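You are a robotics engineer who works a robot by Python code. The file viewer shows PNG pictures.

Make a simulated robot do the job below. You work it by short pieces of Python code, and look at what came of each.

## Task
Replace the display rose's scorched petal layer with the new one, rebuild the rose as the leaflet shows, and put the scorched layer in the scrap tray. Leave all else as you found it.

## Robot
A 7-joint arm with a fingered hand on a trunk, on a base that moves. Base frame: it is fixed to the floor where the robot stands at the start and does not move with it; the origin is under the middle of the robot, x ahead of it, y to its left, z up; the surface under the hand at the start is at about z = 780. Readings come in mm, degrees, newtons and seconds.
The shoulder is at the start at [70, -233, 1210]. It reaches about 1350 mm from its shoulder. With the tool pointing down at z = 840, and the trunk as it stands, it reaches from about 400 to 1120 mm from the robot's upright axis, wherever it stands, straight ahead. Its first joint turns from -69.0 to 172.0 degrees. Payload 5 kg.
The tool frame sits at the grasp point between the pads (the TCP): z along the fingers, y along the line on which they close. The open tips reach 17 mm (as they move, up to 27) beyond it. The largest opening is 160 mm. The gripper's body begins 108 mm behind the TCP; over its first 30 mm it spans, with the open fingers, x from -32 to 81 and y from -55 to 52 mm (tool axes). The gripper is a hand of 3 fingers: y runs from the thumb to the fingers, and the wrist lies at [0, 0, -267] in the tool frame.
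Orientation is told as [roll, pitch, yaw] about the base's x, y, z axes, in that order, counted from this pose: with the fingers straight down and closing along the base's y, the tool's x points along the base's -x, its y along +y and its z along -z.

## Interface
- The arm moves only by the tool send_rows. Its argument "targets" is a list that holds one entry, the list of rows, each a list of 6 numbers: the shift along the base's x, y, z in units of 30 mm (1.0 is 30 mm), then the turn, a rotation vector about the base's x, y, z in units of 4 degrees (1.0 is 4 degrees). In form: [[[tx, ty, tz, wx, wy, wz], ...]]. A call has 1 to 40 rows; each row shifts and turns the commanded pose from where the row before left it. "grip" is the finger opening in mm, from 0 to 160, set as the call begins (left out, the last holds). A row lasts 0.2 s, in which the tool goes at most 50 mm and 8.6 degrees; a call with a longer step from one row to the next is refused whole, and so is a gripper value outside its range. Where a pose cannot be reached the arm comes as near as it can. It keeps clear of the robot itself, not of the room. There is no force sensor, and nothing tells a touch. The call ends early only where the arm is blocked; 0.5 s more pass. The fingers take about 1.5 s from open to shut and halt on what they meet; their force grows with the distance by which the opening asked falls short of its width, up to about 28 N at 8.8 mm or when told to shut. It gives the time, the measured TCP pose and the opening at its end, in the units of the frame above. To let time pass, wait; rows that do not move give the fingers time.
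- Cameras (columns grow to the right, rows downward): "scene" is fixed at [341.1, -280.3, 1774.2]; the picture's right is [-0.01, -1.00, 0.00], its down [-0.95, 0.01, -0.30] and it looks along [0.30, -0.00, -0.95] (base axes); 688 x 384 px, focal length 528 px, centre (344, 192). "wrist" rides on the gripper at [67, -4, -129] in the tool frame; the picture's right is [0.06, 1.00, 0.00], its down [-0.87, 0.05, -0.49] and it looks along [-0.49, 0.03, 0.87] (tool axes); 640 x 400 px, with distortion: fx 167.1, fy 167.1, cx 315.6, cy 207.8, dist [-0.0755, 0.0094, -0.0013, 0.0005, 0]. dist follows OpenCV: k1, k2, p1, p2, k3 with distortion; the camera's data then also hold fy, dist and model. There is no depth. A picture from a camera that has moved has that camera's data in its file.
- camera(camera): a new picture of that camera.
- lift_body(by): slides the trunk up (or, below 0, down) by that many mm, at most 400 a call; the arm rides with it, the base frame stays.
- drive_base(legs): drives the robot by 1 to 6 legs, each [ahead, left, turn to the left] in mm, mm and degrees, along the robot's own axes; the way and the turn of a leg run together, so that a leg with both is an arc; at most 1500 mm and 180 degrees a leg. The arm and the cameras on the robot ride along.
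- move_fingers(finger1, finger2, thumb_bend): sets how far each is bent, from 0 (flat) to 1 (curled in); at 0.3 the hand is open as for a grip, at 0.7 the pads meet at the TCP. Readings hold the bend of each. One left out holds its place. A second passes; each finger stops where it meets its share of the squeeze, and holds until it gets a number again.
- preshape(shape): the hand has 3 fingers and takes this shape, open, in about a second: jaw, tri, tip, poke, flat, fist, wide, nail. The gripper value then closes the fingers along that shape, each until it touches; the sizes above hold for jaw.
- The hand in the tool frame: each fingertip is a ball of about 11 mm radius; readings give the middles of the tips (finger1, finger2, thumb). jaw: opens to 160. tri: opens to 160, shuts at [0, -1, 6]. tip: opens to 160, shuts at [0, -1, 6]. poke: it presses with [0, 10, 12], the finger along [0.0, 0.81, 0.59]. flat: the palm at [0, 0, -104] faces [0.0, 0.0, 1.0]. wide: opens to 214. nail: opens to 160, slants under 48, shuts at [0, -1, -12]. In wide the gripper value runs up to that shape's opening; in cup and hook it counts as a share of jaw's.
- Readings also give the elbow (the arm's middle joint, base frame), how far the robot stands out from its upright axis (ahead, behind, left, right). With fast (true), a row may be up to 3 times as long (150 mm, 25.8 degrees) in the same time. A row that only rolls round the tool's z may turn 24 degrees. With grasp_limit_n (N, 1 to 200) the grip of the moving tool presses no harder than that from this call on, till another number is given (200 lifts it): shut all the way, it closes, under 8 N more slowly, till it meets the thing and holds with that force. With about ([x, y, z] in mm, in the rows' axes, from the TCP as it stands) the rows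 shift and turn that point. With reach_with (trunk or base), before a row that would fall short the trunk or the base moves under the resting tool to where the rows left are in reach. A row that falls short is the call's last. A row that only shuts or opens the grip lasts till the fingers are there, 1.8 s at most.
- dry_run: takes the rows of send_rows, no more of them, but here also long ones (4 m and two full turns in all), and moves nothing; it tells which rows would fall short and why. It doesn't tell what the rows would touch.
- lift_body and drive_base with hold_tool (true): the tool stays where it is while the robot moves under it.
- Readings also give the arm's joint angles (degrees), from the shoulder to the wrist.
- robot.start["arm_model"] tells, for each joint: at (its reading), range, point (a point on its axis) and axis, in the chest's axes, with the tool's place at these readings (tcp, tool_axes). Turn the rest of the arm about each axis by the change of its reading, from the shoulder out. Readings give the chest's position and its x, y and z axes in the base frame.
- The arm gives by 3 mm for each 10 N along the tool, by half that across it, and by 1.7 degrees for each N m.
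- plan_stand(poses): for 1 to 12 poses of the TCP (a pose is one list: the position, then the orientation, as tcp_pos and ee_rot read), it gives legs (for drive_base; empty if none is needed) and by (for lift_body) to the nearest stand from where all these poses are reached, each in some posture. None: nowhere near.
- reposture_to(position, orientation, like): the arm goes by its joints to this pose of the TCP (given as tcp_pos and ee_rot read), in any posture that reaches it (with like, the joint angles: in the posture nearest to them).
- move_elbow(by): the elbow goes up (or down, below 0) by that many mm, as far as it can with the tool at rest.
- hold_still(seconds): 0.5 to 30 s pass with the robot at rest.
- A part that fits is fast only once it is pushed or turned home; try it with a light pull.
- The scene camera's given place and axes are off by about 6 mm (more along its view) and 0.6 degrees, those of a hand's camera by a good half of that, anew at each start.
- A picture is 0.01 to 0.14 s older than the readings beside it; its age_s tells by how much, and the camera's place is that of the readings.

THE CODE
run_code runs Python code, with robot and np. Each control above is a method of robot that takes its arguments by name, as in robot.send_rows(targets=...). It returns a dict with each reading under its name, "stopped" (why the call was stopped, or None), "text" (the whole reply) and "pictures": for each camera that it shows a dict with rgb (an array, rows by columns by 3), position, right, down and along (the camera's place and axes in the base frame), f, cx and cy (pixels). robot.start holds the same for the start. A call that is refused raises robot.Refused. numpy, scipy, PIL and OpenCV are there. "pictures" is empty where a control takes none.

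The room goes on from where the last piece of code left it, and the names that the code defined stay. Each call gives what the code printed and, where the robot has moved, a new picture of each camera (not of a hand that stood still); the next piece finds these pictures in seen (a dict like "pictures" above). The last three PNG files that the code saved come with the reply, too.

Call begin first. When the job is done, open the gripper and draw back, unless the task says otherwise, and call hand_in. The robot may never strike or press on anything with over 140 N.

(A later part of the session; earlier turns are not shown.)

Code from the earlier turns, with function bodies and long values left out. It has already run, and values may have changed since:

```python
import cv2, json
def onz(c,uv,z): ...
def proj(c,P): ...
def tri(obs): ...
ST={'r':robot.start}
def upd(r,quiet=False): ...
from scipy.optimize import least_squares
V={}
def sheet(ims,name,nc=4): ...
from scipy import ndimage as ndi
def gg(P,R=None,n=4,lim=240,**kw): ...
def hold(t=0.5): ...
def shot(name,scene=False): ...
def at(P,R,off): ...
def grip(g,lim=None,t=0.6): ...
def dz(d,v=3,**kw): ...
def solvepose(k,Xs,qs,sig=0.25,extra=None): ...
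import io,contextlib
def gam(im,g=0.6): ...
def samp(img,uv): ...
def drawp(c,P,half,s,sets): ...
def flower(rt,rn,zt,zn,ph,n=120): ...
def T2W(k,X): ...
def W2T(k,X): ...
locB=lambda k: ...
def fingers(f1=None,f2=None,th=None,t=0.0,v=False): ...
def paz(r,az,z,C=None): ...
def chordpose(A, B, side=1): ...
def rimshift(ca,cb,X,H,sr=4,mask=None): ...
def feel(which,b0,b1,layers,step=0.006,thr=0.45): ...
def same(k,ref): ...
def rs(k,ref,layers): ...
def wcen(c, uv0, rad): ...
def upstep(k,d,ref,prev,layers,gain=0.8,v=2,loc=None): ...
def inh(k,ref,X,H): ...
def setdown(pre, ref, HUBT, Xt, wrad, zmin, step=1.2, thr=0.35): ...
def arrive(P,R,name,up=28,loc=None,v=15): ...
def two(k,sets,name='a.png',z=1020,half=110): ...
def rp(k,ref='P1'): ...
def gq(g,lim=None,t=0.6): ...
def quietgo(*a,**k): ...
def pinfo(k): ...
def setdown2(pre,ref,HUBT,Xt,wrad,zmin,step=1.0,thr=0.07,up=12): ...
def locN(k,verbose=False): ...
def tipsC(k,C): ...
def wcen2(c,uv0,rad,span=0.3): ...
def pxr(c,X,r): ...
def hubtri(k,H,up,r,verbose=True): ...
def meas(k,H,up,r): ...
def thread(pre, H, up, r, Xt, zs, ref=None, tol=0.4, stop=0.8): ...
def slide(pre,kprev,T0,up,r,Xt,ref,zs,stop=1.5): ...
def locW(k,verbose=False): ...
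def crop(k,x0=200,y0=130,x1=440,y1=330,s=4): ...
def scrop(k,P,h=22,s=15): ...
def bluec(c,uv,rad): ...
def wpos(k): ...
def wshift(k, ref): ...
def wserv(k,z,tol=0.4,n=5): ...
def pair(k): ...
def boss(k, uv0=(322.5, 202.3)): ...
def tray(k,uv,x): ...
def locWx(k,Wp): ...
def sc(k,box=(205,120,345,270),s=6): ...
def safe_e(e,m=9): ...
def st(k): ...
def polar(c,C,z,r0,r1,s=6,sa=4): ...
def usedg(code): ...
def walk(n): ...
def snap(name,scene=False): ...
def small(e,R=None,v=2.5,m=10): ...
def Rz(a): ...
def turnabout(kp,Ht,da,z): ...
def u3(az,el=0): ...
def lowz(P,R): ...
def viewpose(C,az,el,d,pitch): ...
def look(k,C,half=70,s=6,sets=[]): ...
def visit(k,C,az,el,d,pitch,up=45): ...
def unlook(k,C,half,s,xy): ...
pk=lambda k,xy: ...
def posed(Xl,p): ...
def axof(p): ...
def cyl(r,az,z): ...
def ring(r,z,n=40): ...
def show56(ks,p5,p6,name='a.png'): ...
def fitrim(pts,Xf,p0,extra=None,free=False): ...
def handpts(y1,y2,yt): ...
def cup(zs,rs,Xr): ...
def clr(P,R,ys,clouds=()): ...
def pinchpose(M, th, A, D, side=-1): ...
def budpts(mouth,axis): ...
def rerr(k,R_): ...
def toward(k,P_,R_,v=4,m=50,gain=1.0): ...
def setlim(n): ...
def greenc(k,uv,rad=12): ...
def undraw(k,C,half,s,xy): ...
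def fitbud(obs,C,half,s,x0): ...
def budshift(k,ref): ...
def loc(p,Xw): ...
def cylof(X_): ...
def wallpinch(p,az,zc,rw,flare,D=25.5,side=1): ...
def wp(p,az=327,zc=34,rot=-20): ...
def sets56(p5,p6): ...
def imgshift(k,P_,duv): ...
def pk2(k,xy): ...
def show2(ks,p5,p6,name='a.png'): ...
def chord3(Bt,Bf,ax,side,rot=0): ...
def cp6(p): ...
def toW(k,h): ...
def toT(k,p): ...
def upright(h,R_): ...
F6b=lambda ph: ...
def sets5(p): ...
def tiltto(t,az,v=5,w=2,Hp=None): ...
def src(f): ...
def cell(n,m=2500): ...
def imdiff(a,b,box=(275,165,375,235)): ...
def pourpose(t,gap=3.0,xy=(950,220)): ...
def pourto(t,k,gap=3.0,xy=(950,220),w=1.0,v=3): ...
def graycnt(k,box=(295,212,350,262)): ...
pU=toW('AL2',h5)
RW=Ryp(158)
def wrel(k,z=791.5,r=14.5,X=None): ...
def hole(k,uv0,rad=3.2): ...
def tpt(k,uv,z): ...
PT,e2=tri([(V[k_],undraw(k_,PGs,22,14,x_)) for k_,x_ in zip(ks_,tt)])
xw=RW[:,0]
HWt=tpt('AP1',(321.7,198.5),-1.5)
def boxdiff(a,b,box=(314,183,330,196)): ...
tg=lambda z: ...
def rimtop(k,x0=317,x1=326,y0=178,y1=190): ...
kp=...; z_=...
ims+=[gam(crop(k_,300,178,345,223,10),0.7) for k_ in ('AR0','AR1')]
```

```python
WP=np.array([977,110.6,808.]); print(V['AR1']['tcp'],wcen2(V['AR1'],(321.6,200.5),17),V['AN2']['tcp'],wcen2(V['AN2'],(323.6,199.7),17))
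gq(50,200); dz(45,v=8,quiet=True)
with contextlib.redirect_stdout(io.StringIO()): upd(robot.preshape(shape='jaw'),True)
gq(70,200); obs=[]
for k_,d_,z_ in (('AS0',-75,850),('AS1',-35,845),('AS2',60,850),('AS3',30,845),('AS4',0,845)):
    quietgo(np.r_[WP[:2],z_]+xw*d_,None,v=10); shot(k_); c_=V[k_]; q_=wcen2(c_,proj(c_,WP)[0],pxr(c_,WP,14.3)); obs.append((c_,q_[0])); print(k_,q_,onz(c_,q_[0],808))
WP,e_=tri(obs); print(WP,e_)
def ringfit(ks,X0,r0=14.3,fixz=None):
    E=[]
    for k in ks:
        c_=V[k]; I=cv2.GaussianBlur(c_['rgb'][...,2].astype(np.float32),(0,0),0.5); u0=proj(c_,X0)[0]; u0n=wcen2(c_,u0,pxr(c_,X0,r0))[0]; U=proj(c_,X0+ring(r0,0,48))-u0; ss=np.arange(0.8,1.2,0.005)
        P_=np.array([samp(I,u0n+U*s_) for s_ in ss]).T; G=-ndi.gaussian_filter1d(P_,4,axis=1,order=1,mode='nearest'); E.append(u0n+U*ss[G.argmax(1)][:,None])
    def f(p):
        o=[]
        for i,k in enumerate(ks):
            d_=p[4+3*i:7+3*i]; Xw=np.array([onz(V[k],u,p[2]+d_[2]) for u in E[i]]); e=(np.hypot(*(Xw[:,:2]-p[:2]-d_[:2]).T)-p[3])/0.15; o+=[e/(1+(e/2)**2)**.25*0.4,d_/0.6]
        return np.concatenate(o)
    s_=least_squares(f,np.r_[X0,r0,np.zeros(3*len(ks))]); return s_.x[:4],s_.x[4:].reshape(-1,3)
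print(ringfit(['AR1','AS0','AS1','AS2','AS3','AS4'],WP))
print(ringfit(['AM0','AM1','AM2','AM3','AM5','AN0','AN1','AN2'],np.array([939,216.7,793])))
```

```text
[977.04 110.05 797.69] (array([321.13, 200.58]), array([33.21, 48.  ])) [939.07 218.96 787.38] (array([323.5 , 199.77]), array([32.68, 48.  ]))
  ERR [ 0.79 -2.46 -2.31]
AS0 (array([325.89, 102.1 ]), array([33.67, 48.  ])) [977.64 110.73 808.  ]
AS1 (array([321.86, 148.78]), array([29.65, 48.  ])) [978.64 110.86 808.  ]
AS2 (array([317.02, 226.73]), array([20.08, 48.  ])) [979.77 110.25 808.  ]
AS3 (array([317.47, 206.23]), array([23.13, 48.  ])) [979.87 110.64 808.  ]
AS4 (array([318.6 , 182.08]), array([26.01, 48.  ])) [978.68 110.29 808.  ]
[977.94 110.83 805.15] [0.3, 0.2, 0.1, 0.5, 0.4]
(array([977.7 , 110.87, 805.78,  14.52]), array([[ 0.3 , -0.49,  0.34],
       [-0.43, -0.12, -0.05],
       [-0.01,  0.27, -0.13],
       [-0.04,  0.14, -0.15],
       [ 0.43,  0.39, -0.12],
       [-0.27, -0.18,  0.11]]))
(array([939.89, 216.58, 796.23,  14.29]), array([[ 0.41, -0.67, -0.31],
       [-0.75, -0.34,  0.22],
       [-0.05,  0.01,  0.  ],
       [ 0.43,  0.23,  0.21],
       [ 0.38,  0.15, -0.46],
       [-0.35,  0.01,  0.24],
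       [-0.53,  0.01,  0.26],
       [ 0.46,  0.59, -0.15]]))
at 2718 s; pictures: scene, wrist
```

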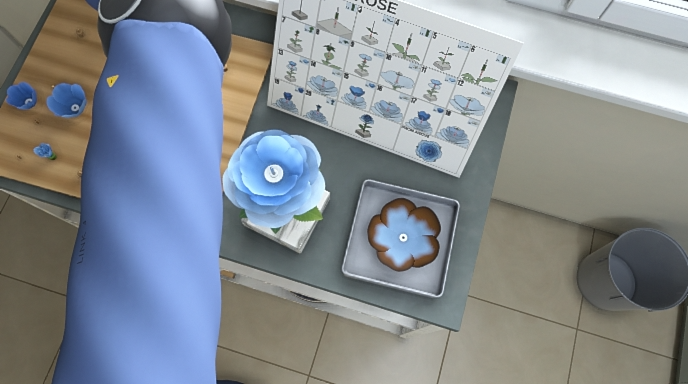

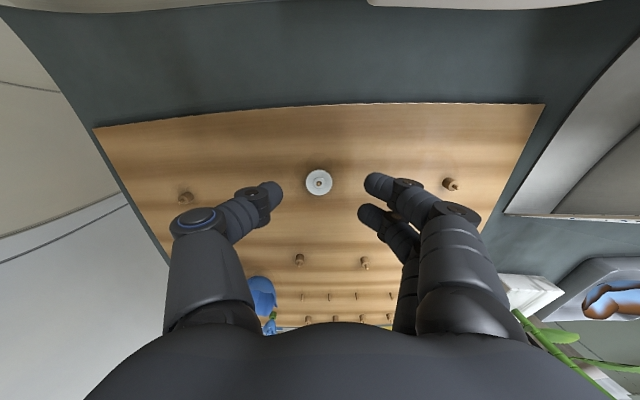

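```python
WP=np.array([977.7,110.87,805.8]); gq(34,200); ZR=10.0
def wrel2(k,X,z):
    x_,d_=None,None; c_=V[k]; u0=proj(c_,X)[0]; q_=wcen2(c_,u0,pxr(c_,X,14.4)); uc=proj(c_,X+ring(14.5,0,48)).mean(0)-u0; P_=onz(c_,q_[0]-uc,z); return P_,W2T(k,P_)[0],q_
P_,t_,q_=wrel2('AS4',WP,805.8); toward('AS4',at(P_,RW,[0,2.2,ZR])+[0,0,6],RW,v=4,m=35); shot('AT0'); kp='AT0'
for i in range(4):
    P_,t_,q_=wrel2(kp,WP,805.8); e_=at(P_,RW,[0,2.2,ZR])-V[kp]['tcp']; print(t_,e_)
    if np.abs(e_).max()<0.55: break
    small(e_*0.85,v=1.5,m=9); kp='AT1'; shot(kp)
grip(24,3,0.6); grip(8,3,1.0); shot('AT2'); 
small([0,0,2.5],v=1); shot('AT3'); print(ST['r']['opening'],ST['r']['fingertips'])
sheet([gam(crop(k_,290,160,355,225,10),0.7) for k_ in (kp,'AT2','AT3')],'a.png',3)
```

```text
[ 0.09  3.15 15.49] [-0.23 -0.88 -5.5 ]
[ 0.1   1.97 10.59] [ 0.2   0.19 -0.59]
[ 0.07  1.29 10.29] [ 0.43  0.83 -0.29]
[-0.01  2.86  9.77] [-0.23 -0.59  0.22]
grip 24 -> 24.2 [0.64, 0.64, 0.64] [[14.7, 23.2, 6.1], [-14.4, 21.4, 6.6], [-0.2, -23.6, 4.1]] [978.3, 112.4, 816.0] [-0.2, 0.1, 158.0]
grip 8 -> 12.7 [0.68, 0.68, 0.67] [[15.0, 14.6, 6.6], [-16.0, 14.3, 6.0], [-0.2, -16.8, 4.5]] [978.1, 112.6, 816.9] [-0.2, 0.1, 158.0]
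8.9 [[13.5, 14.3, 6.4], [-15.2, 13.2, 5.5], [-0.3, -14.4, 3.8]]
at 2733 s; pictures: scene, wrist, a.png
```

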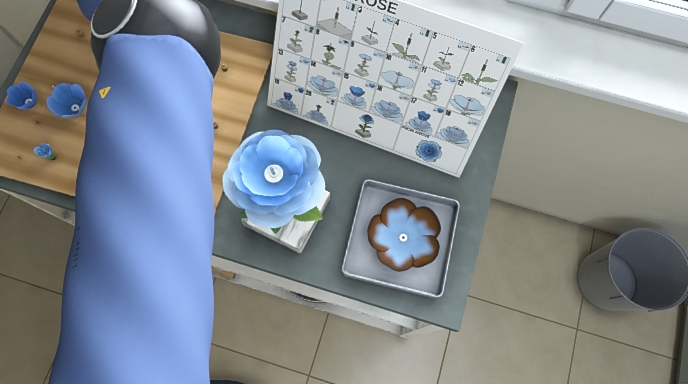

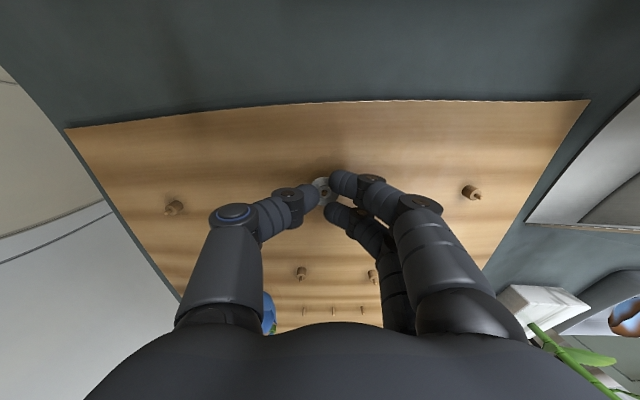

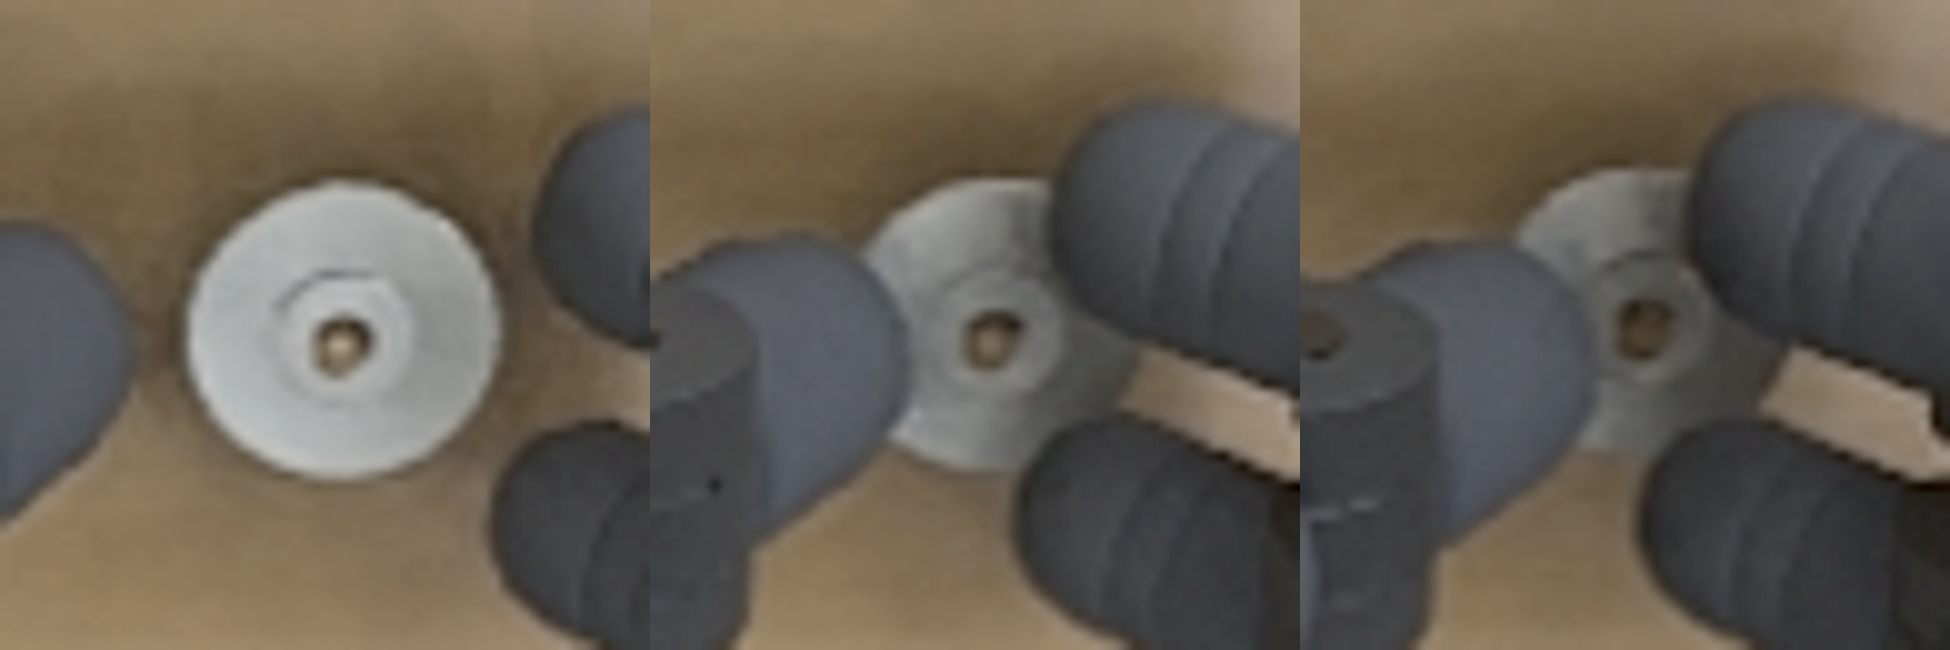

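```python
small([0,0,2],v=1.5); gq(36,200); shot('AT4'); kp='AT4'; ZR=4.5
for i in range(5):
    P_,t_,q_=wrel2(kp,WP,805.8); e_=at(P_,RW,[0,2.2,ZR])-V[kp]['tcp']; print(t_,e_)
    if np.abs(e_).max()<0.6 or i==4: break
    small(np.clip(e_*0.85,-9,9),v=1.5,m=9); kp='AT5'; shot(kp)
setlim(2); ims=[gam(crop(kp,290,160,355,225,7),0.7)]
for g_ in (26,22,18,14,10):
    grip(g_,2,0.6); shot('AT6'); ims.append(gam(crop('AT6',290,160,355,225,7),0.7))
sheet(ims,'a.png',3)
```

```text
[ 0.93  2.12 14.53] [  0.93  -0.27 -10.03]
[-0.38  1.88  6.74] [-0.21  0.45 -2.25]
[0.72 1.99 4.76] [ 0.75 -0.06 -0.27]
[0.48 2.66 3.73] [ 0.29 -0.61  0.76]
[-0.61  2.3   5.38] [-0.59  0.14 -0.89]
grip 26 -> 27.5 [0.64, 0.64, 0.63] [[15.5, 23.3, 6.2], [-15.4, 22.6, 5.6], [-0.1, -24.7, 4.3]] [979.7, 111.2, 810.7] [-0.2, 0.1, 158.0]
grip 22 -> 21.6 [0.65, 0.65, 0.65] [[15.0, 21.1, 6.2], [-15.0, 21.4, 5.6], [-0.6, -22.3, 5.3]] [979.7, 111.3, 810.8] [-0.2, 0.1, 158.0]
grip 18 -> 21.5 [0.65, 0.65, 0.65] [[14.8, 20.3, 6.8], [-15.0, 21.4, 5.6], [0.3, -21.7, 4.1]] [979.7, 111.3, 810.7] [-0.2, 0.1, 158.0]
grip 14 -> 21.5 [0.65, 0.65, 0.65] [[14.8, 20.3, 6.8], [-15.0, 21.4, 5.6], [0.3, -21.7, 4.1]] [979.7, 111.3, 810.8] [-0.2, 0.1, 158.0]
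grip 10 -> 21.5 [0.65, 0.65, 0.65] [[14.8, 20.3, 6.8], [-15.0, 21.4, 5.6], [0.3, -21.7, 4.1]] [979.7, 111.3, 810.8] [-0.2, 0.1, 158.0]
at 2752 s; pictures: scene, wrist, a.png
```

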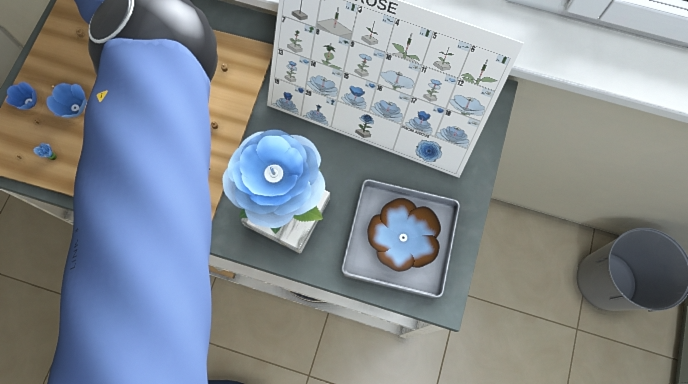

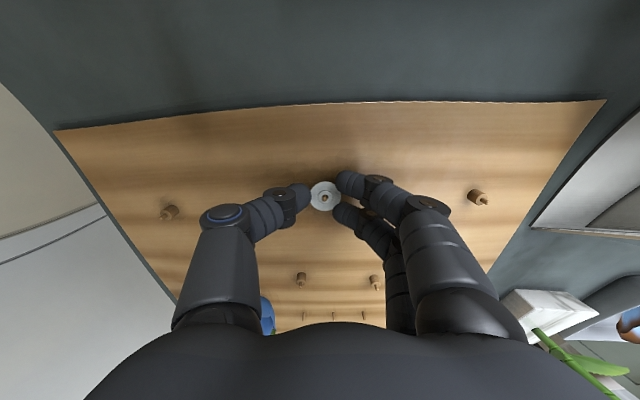

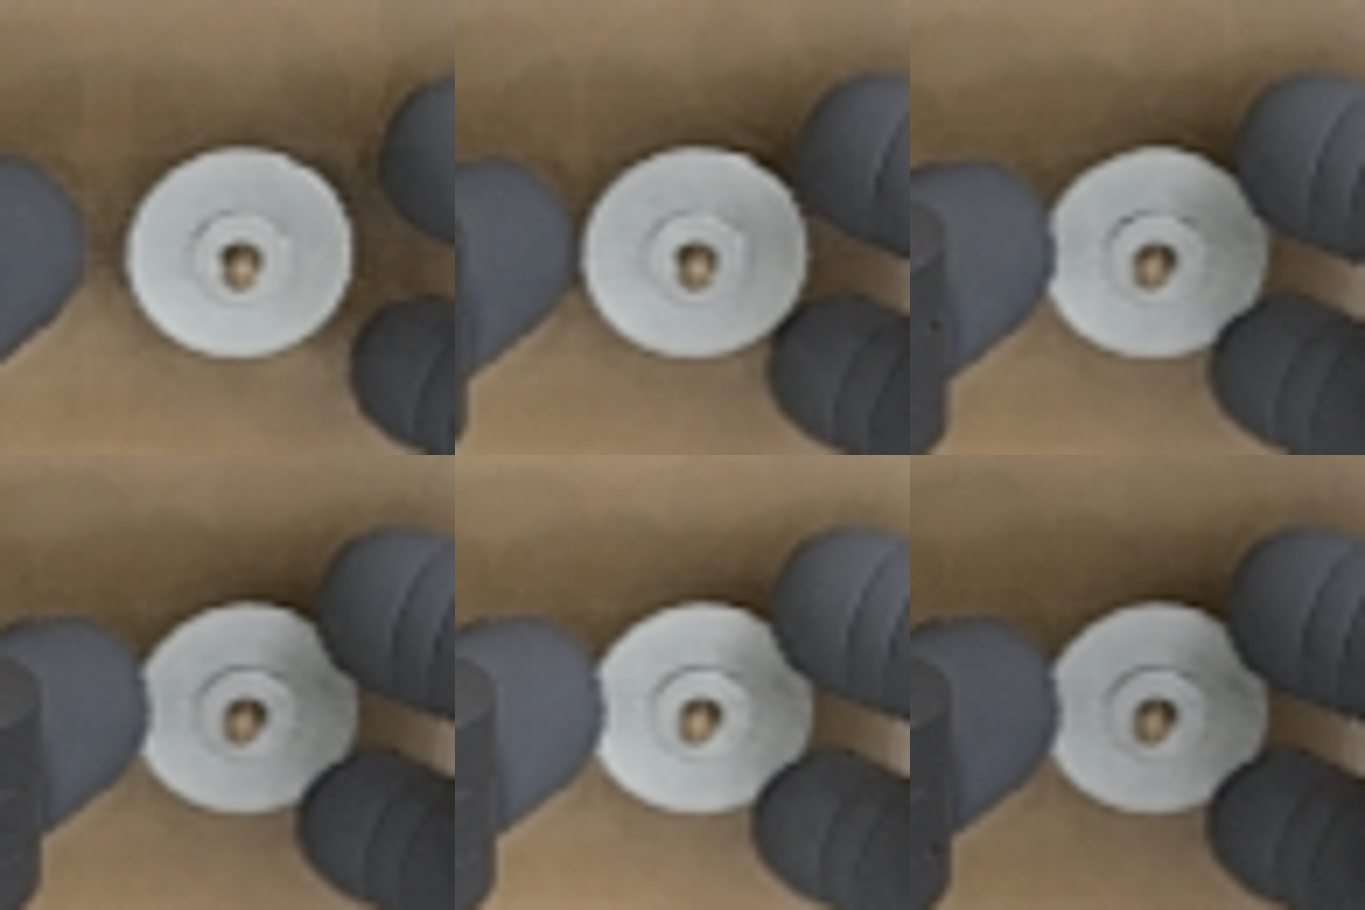

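```python
def wfit(k,uv0=(324.8,196.3),rad=15.5):
    # washer rim in the wrist picture, using only the arcs clear of the fingers
    I=cv2.GaussianBlur(V[k]['rgb'][...,2].astype(np.float32),(0,0),0.5); uv=np.array(uv0,float); a=np.radians(np.r_[-150:-55:5,-5:16:5,70:150:5]); D=np.c_[np.cos(a),np.sin(a)*0.94]
    for it in range(2):
        rr=np.arange(rad*0.8,rad*1.2,0.1); P=np.array([samp(I,uv+D*r) for r in rr]).T; G=-ndi.gaussian_filter1d(P,4,axis=1,order=1,mode='nearest'); Q=uv+D*rr[G.argmax(1)][:,None]
        s=least_squares(lambda p:(np.hypot((Q-p[:2])[:,0],(Q-p[:2])[:,1]/0.94)-p[2])/0.15,np.r_[uv,rad],loss='cauchy'); uv=s.x[:2]; rad=s.x[2]
    return np.r_[uv,rad]
w0=wfit('AT6'); print(w0,V['AT6']['tcp'])
small([0,0,3],v=1); shot('AU0'); print(wfit('AU0'),V['AU0']['tcp'],ST['r']['opening'])
small([0,0,6],v=1.5); shot('AU1'); print(wfit('AU1'),V['AU1']['tcp'],ST['r']['opening'])
hold(2); snap('AU2'); print(wfit('AU2'),ST['r']['opening'])
sheet([gam(crop(k_,290,160,355,225,9),0.7) for k_ in ('AT6','AU0','AU2')],'a.png',3)
```

```text
[324.8  195.82  15.76] [979.54 112.43 811.24]
[323.57 194.51  15.91] [978.79 112.65 813.67] 18.7
[324.18 192.89  16.39] [978.87 112.6  819.5 ] 13.5
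[324.   192.98  16.52] 11.4
at 2757 s; pictures: scene, wrist, a.png
```

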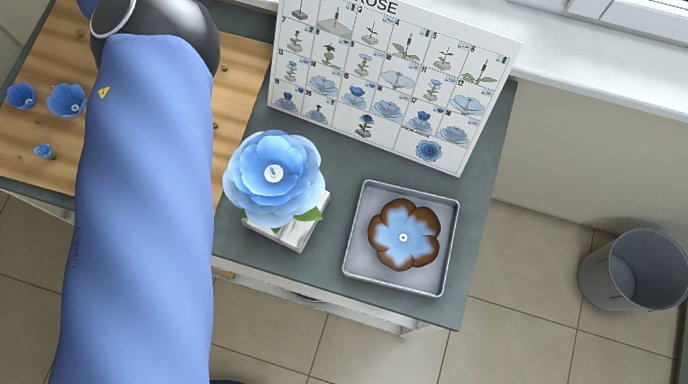

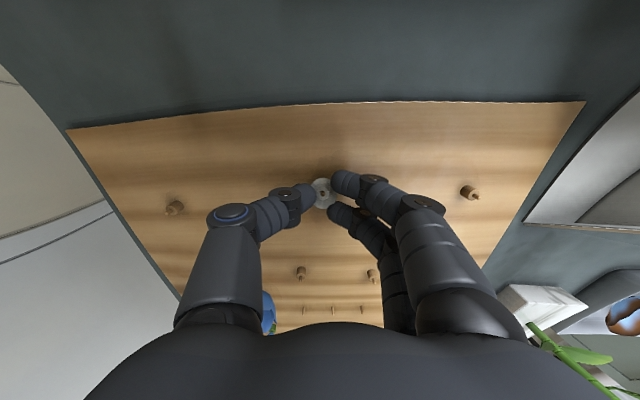

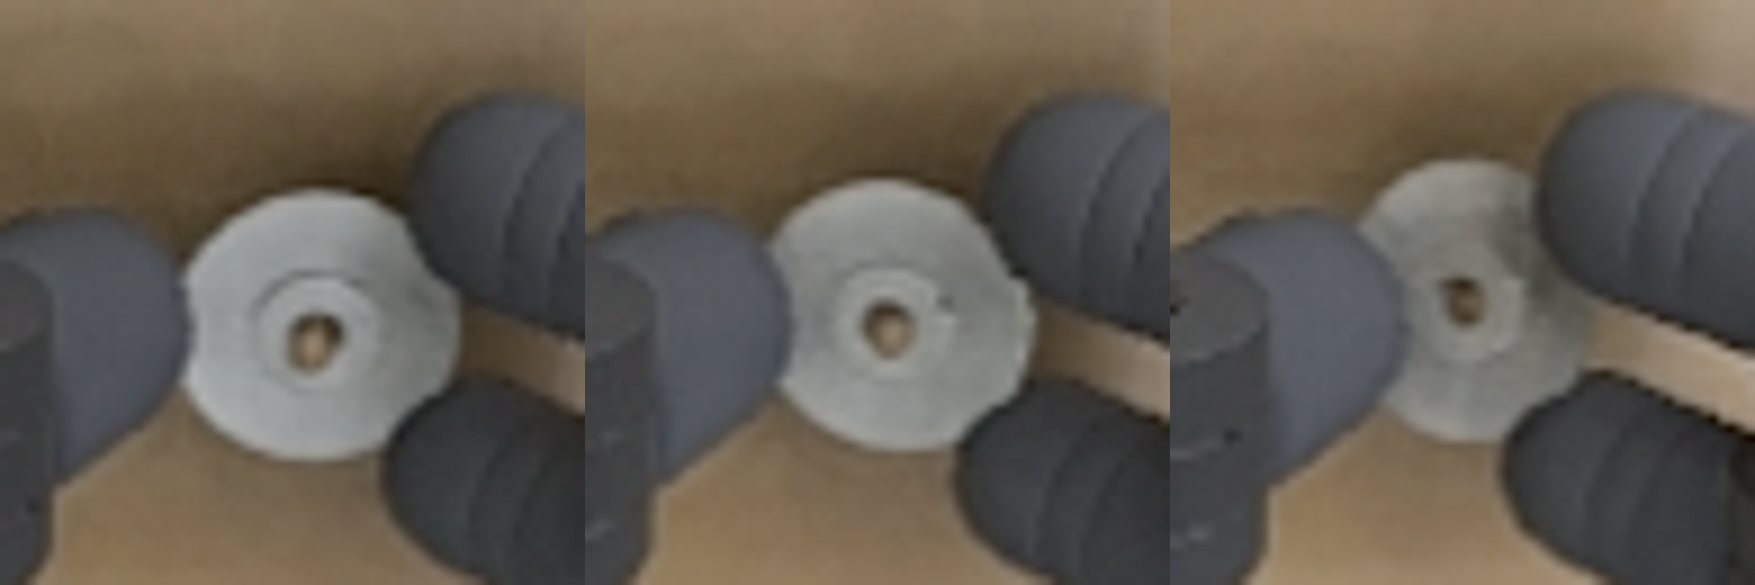

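```python
small([0,0,-1.5],v=1); gq(20,2,0.6); gq(40,200,0.8); shot('AU3'); print(wrel2('AU3',WP,805.8)[0])
dz(50,v=8,quiet=True)
with contextlib.redirect_stdout(io.StringIO()): upd(robot.preshape(shape='nail'),True)
gq(10,200); print(ST['r']['fingertips'])
with contextlib.redirect_stdout(io.StringIO()):
    gg(np.r_[pU[:2],872],None,n=2,v=15,lim=220)
shot('AV0'); c_=V['AV0']; H5U=np.r_[pU[:2],787]; q_=wcen2(c_,proj(c_,H5U+[0,0,7.4])[0],pxr(c_,H5U+[0,0,7.4],7.5)); print(q_,onz(c_,q_[0],794.5),c_['tcp'],rerr('AV0',RW))
sheet([gam(crop('AU3',290,160,355,225,9),0.7),drawp(V['AV0'],H5U+[0,0,30],55,8,sets5(pU))],'a.png',2)
```

```text
[978.   109.86 805.8 ]
[[14.7, 14.8, -12.0], [-14.3, 14.4, -11.9], [-0.2, -16.2, -13.5]]
(array([317.23, 169.14]), array([11.59, 48.  ])) [832.82 263.4  794.5 ] [828.87 260.81 870.91] [-0.14  0.14  0.03]
at 2773 s; pictures: scene, wrist, a.png
```

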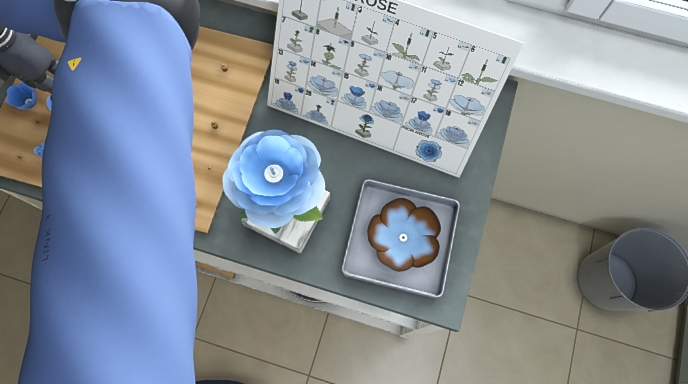

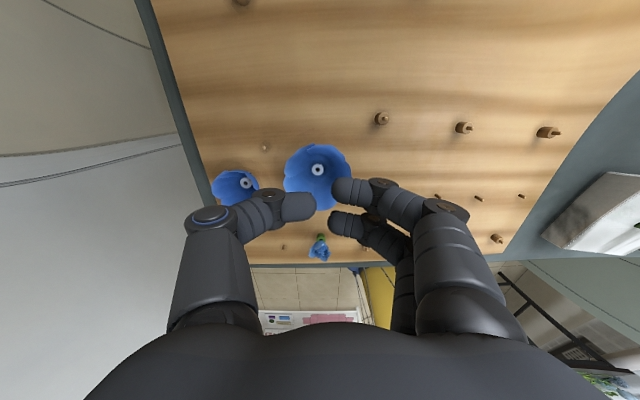

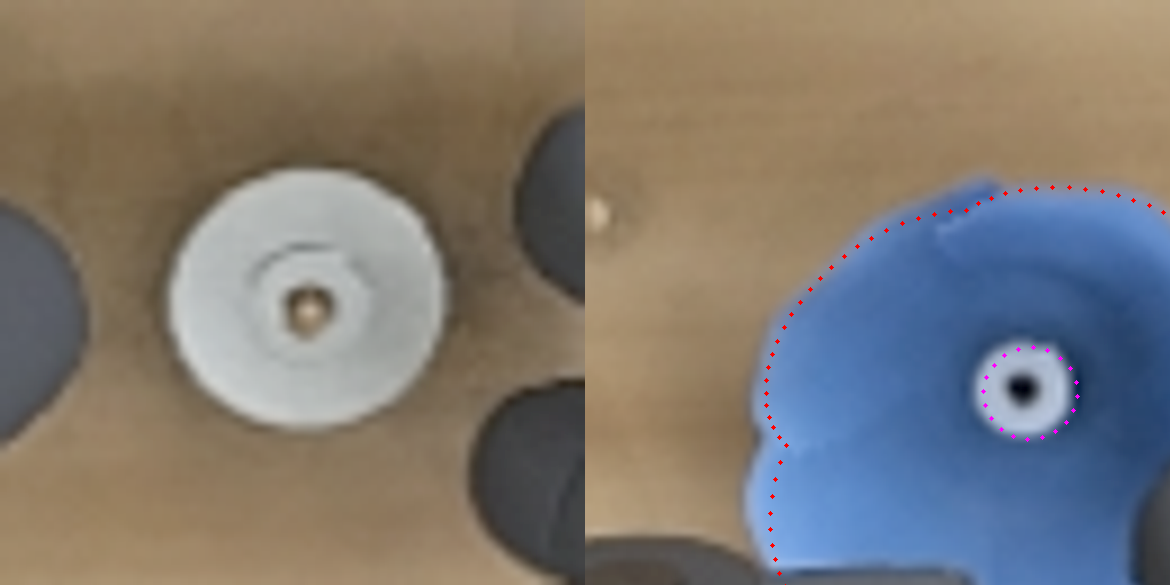

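```python
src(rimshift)
def hubrel(k,z=795.0):
    c_=V[k]; X=np.r_[H5U[:2],z]; q_=wcen2(c_,proj(c_,X)[0],pxr(c_,X,7.4)); P_=onz(c_,q_[0],z); return P_,W2T(k,P_)[0],q_
H5U=np.array([832.8,263.2,787.6]); P_,t_,q_=hubrel('AV0'); toward('AV0',at(np.r_[P_[:2],845],RW,[0,2,0]),RW,v=5,m=35); shot('AV1'); P_,t_,q_=hubrel('AV1'); print(P_,t_,q_)
toward('AV1',at(np.r_[P_[:2],835],RW,[0,2,0]),RW,v=2,m=15); shot('AV2'); P_,t_,q_=hubrel('AV2'); print(P_,t_,q_,V['AV2']['tcp'])
pV=pU.copy(); pV[:3]=np.r_[P_[:2],787.6]; pV[3:5]=0
sheet([drawp(V[k_],H5U+[0,0,30],60,8,sets5(pV)) for k_ in ('AV1','AV2')],'a.png',2)
```

```text
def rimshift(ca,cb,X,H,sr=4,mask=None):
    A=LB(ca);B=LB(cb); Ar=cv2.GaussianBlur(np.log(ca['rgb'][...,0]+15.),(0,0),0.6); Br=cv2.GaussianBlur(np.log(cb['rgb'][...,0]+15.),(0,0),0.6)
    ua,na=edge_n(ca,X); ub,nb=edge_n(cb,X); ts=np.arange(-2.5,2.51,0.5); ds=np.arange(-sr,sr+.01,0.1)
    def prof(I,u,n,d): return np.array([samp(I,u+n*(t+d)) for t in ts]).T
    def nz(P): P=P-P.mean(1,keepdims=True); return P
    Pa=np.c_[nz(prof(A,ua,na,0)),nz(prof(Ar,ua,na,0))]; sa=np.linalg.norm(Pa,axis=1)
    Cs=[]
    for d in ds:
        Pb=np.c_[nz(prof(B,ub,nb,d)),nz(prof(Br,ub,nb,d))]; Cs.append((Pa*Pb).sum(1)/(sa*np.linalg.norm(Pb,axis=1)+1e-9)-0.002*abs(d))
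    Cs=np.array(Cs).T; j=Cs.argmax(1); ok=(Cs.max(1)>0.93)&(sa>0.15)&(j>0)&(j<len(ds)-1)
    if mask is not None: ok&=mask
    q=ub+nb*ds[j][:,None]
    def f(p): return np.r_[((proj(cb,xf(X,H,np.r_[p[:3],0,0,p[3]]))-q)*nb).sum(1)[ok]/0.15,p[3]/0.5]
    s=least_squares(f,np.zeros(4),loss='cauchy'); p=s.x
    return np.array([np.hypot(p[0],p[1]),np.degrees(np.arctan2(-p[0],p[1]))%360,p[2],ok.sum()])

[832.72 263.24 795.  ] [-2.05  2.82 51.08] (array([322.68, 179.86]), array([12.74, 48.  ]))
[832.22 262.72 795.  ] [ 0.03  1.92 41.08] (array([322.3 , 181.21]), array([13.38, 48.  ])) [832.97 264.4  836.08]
at 2777 s; pictures: scene, wrist, a.png
```

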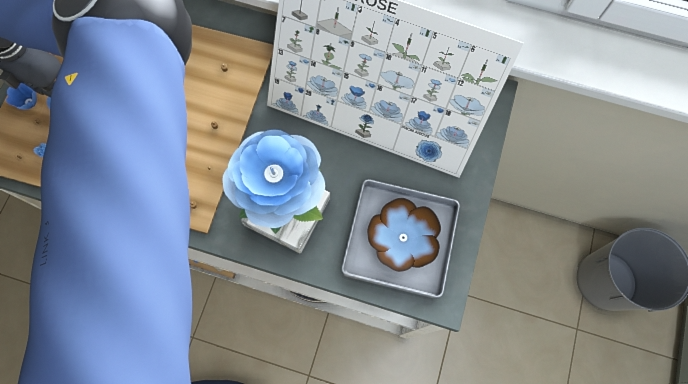

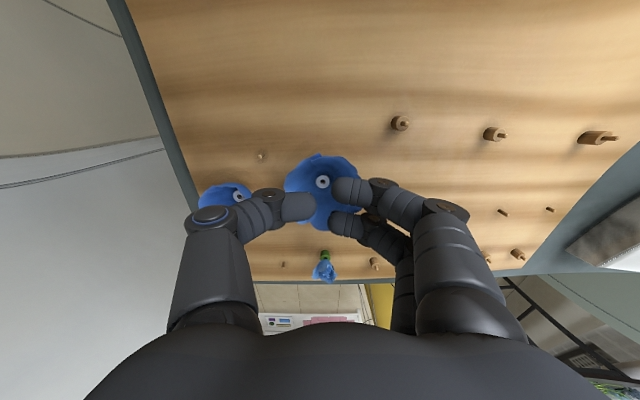

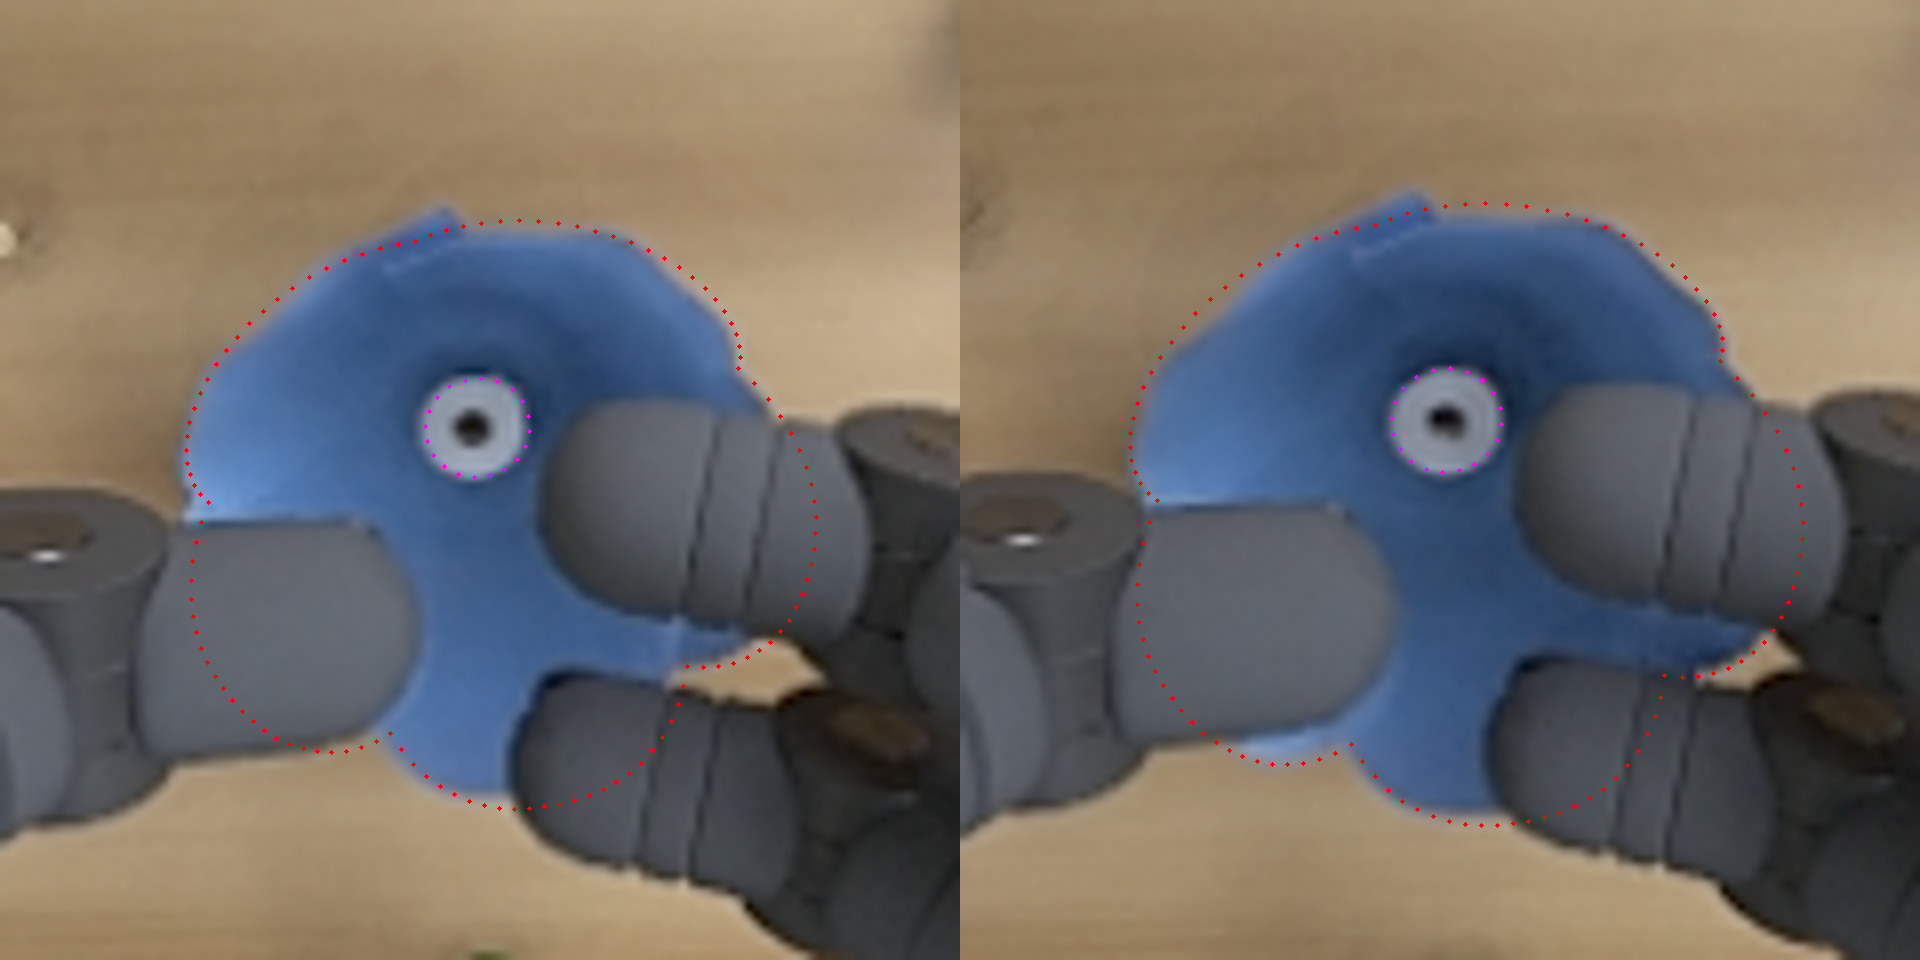

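```python
HV=np.r_[P_[:2],795.0]; XV=posed(flower(38,34.5,48,38,36),pV); mk_=(proj(V['AV2'],XV)[:,1]<178)|((proj(V['AV2'],XV)[:,0]<300)&(proj(V['AV2'],XV)[:,1]<188))
def hubfix(k,H,r=7.4):
    c_=V[k]; q_=wcen2(c_,proj(c_,H)[0],pxr(c_,H,r))[0]; solvepose(k,np.array([H]),np.array([q_]),sig=0.05)
hubfix('AV2',HV); kp='AV2'; ims=[]
for i in range(12):
    e_=at(HV,RW,[0,2,0])-V[kp]['tcp']; e_[2]=-1.5; small(e_*[0.6,0.6,1],v=1,m=4); kp='AW%d'%i; shot(kp); hubfix(kp,HV); o_=rimshift(V['AV2'],V[kp],XV,pV[:3],mask=mk_)
    print(kp,(V[kp]['tcp']-pV[:3]).round(1),round(V[kp]['cmd'][2]-V[kp]['tcp'][2],1),o_); ims.append(crop(kp,270,140,380,245,6))
    if o_[0]>1.5: break
sheet(ims[-3:],'a.png',3)
```

```text
AW0 [ 0.8  2.2 46. ] -0.1 [  0.13 147.14   0.06  48.  ]
AW1 [ 1.   1.  44.4] -0.0 [  0.11 167.77   0.14  48.  ]
AW2 [ 1.3  1.7 42.3] 0.6 [  0.12 161.79  -0.07  47.  ]
AW3 [ 1.3  2.4 42.2] -0.8 [ 0.26 35.56 -0.41 47.  ]
AW4 [ 1.5  1.6 41.2] -1.2 [ 0.29  6.98 -0.48 47.  ]
AW5 [ 1.   2.  39.4] -1.0 [  0.26 344.25  -0.4   47.  ]
AW6 [-0.   1.5 37.6] -0.6 [ 0.04  7.92 -0.05 48.  ]
AW7 [-0.3  1.9 35.9] -0.5 [  0.37 146.14  -0.12  48.  ]
AW8 [ 1.   1.5 34.2] -0.3 [  1.35 250.11   0.74  41.  ]
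AW9 [ 0.8  1.4 34.5] -2.1 [  0.88 230.02  -0.16  42.  ]
AW10 [ 0.9  1.9 33.6] -2.6 [  1.04 224.35   0.01  40.  ]
AW11 [ 0.7  1.9 33.7] -4.2 [  1.1  218.13   0.25  41.  ]
at 2793 s; pictures: scene, wrist, a.png
```

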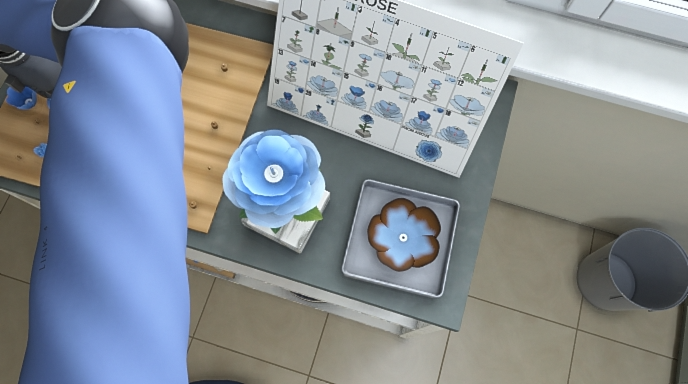

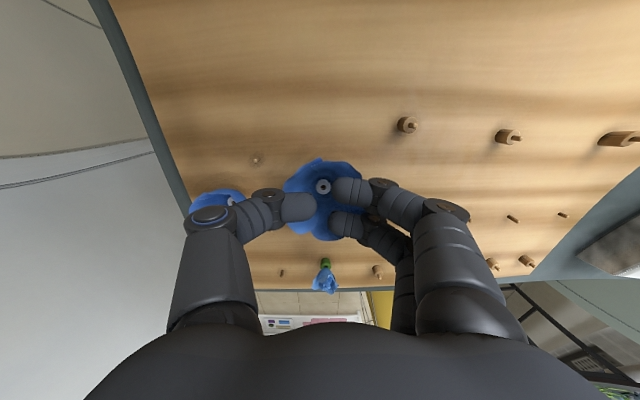

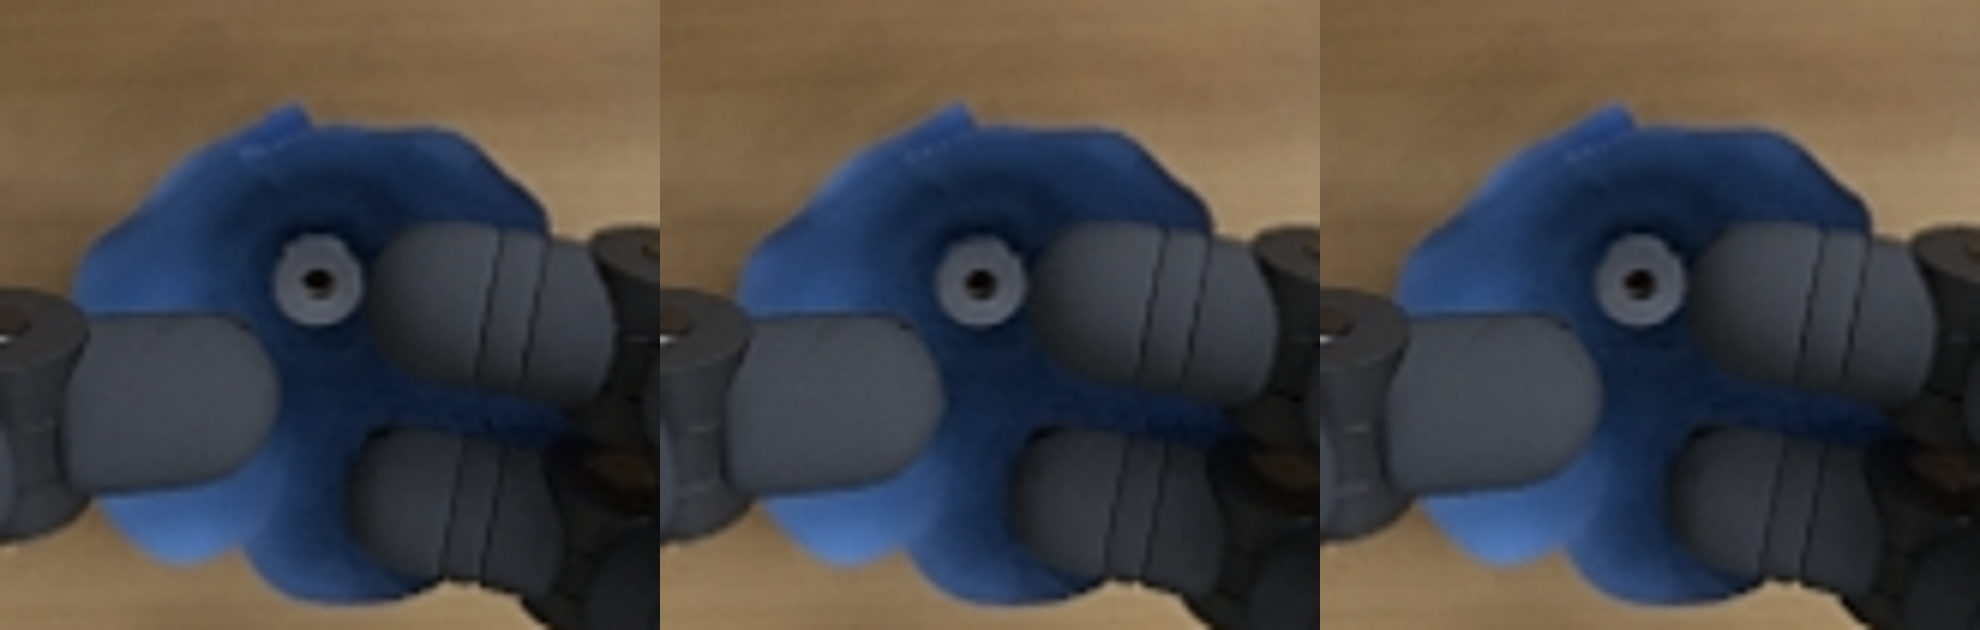

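```python
small([0,0,7],v=2); dz(30,v=8,quiet=True)
with contextlib.redirect_stdout(io.StringIO()): upd(robot.preshape(shape='jaw'),True)
gq(22,200); print(ST['r']['fingertips']); shot('AX0'); P_,t_,q_=hubrel('AX0'); print(P_,t_)
toward('AX0',at(np.r_[P_[:2],848],RW,[0,2.5,0]),RW,v=3,m=20); shot('AX1'); P_,t_,q_=hubrel('AX1'); print(P_,t_)
HV=np.r_[P_[:2],795.0]; pV[:2]=P_[:2]; XV=posed(flower(38,34.5,48,38,36),pV); U_=proj(V['AX1'],XV); mk_=(U_[:,1]<165)|((U_[:,0]<305)&(U_[:,1]<180))
hubfix('AX1',HV); kp='AX1'; ims=[]; c0_=None
for i in range(14):
    e_=at(HV,RW,[0,2.5,0])-V[kp]['tcp']; e_[2]=-1.5; small(e_*[0.6,0.6,1],v=1,m=4); kp='AY%d'%i; shot(kp); hubfix(kp,HV); o_=rimshift(V['AX1'],V[kp],XV,pV[:3],mask=mk_); lagz=V[kp]['cmd'][2]-V[kp]['tcp'][2]
    print(kp,(V[kp]['tcp']-pV[:3]).round(1),round(lagz,1),o_); ims.append(crop(kp,270,135,380,240,6))
    if o_[0]>0.9 or lagz<-2.2: break
small([0,0,6],v=2)
sheet(ims[-3:],'a.png',3)
```

```text
ERR [-0.25 -4.71 -0.83]
[[15.1, 22.0, 6.0], [-14.3, 21.1, 5.9], [0.5, -22.9, 5.0]]
[832.55 263.07 795.  ] [ 0.59  2.07 58.68]
[832.61 262.67 795.  ] [ 0.47  2.51 52.56]
AY0 [ 0.6  2.7 58.5] 0.7 [  0.1  135.21   0.32  40.  ]
AY1 [ 2.4  2.1 57.4] 0.4 [  0.25 349.71   0.    40.  ]
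AY2 [ 1.5  2.6 56.1] 0.2 [ 0.18 21.79 -0.61 40.  ]
AY3 [ 0.4  2.  53.9] 0.8 [  0.27 123.62  -0.68  40.  ]
AY4 [ 1.2  2.1 54.1] -0.9 [ 0.54 40.36 -0.21 40.  ]
AY5 [ 0.6  1.6 53. ] -1.3 [  0.1  191.47  -0.19  39.  ]
AY6 [ 1.2  2.3 53. ] -2.8 [ 0.69 52.85 -0.33 39.  ]
at 2812 s; pictures: scene, wrist, a.png
```

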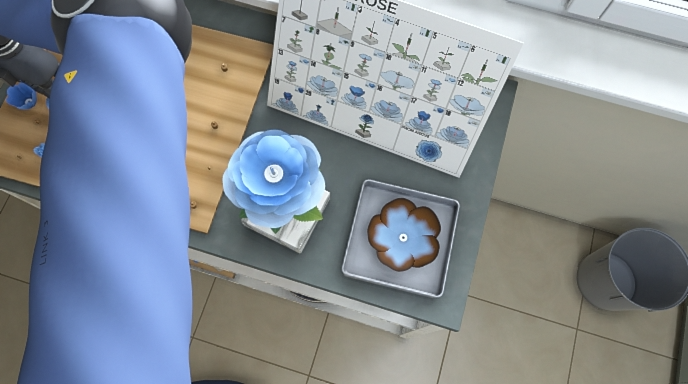

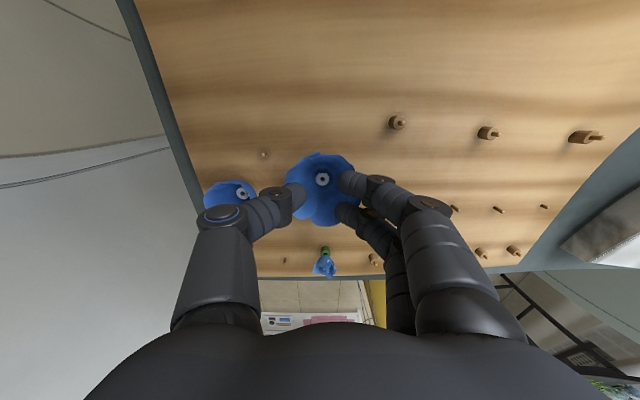

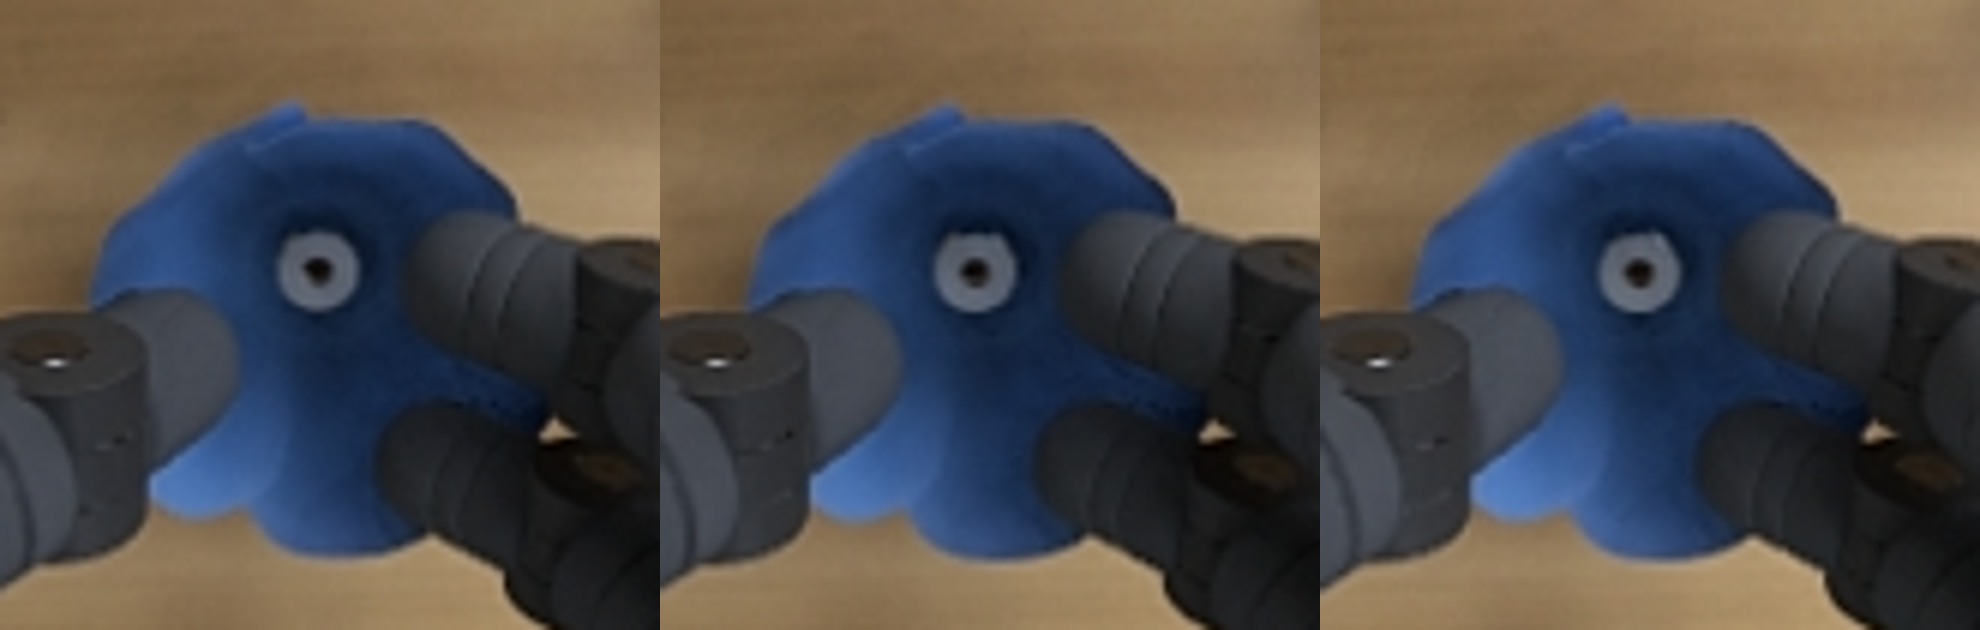

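```python
dz(25,v=8,quiet=True); gq(40,200)
with contextlib.redirect_stdout(io.StringIO()):
    gg(np.r_[WP[:2],870],None,n=2,v=15,lim=220)
quietgo(np.r_[WP[:2],830],None,v=8)
def gripW(pre,ZR=1.8,lim=2,y0=2.6):
    kp=pre+'a'; shot(kp)
    for i in range(8):
        P_,t_,q_=wrel2(kp,WP,805.8); e_=at(P_,RW,[0,y0,ZR])-V[kp]['tcp']
        if (np.abs(e_[:2]).max()<0.55 and abs(e_[2])<0.6) or i==7: break
        e_[2]=max(e_[2],-9)*(0.8 if e_[2]>-6 else 1); small(e_*[0.8,0.8,1],v=2,m=9.5); shot(kp)
    print('pre',t_,V[kp]['tcp'],i)
    gq(26,lim); gq(22,lim); gq(15,lim,0.8); shot(pre+'b'); print(wfit(pre+'b',(324.5,197.5),16),ST['r']['opening'],ST['r']['fingertips'])
gripW('AZ')
for i,d_ in enumerate((2.5,3,5)):
    small([0,0,d_],v=1); shot('AZ%d'%i); print(wfit('AZ%d'%i,(324.5,197.5),16),ST['r']['opening'],V['AZ%d'%i]['tcp'])
    if ST['r']['opening']<19: break
sheet([gam(crop(k_,290,165,355,230,9),0.7) for k_ in ('AZb','AZ0','AZ%d'%i)],'a.png',3)
```

```text
ERR [ 0.04 -2.62 -1.34]
pre [0.22 2.84 2.14] [979.37 113.98 807.95] 3
[324.68 197.17  15.9 ] 20.3 [[14.5, 19.1, 5.4], [-15.7, 21.4, 6.0], [0.1, -22.2, 5.1]]
[324.65 197.18  15.87] 20.3 [979.58 113.68 810.47]
[324.36 196.9   15.72] 20.5 [978.69 113.36 813.59]
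[324.64 197.18  15.89] 20.5 [978.25 112.65 817.86]
at 2837 s; pictures: scene, wrist, a.png
```

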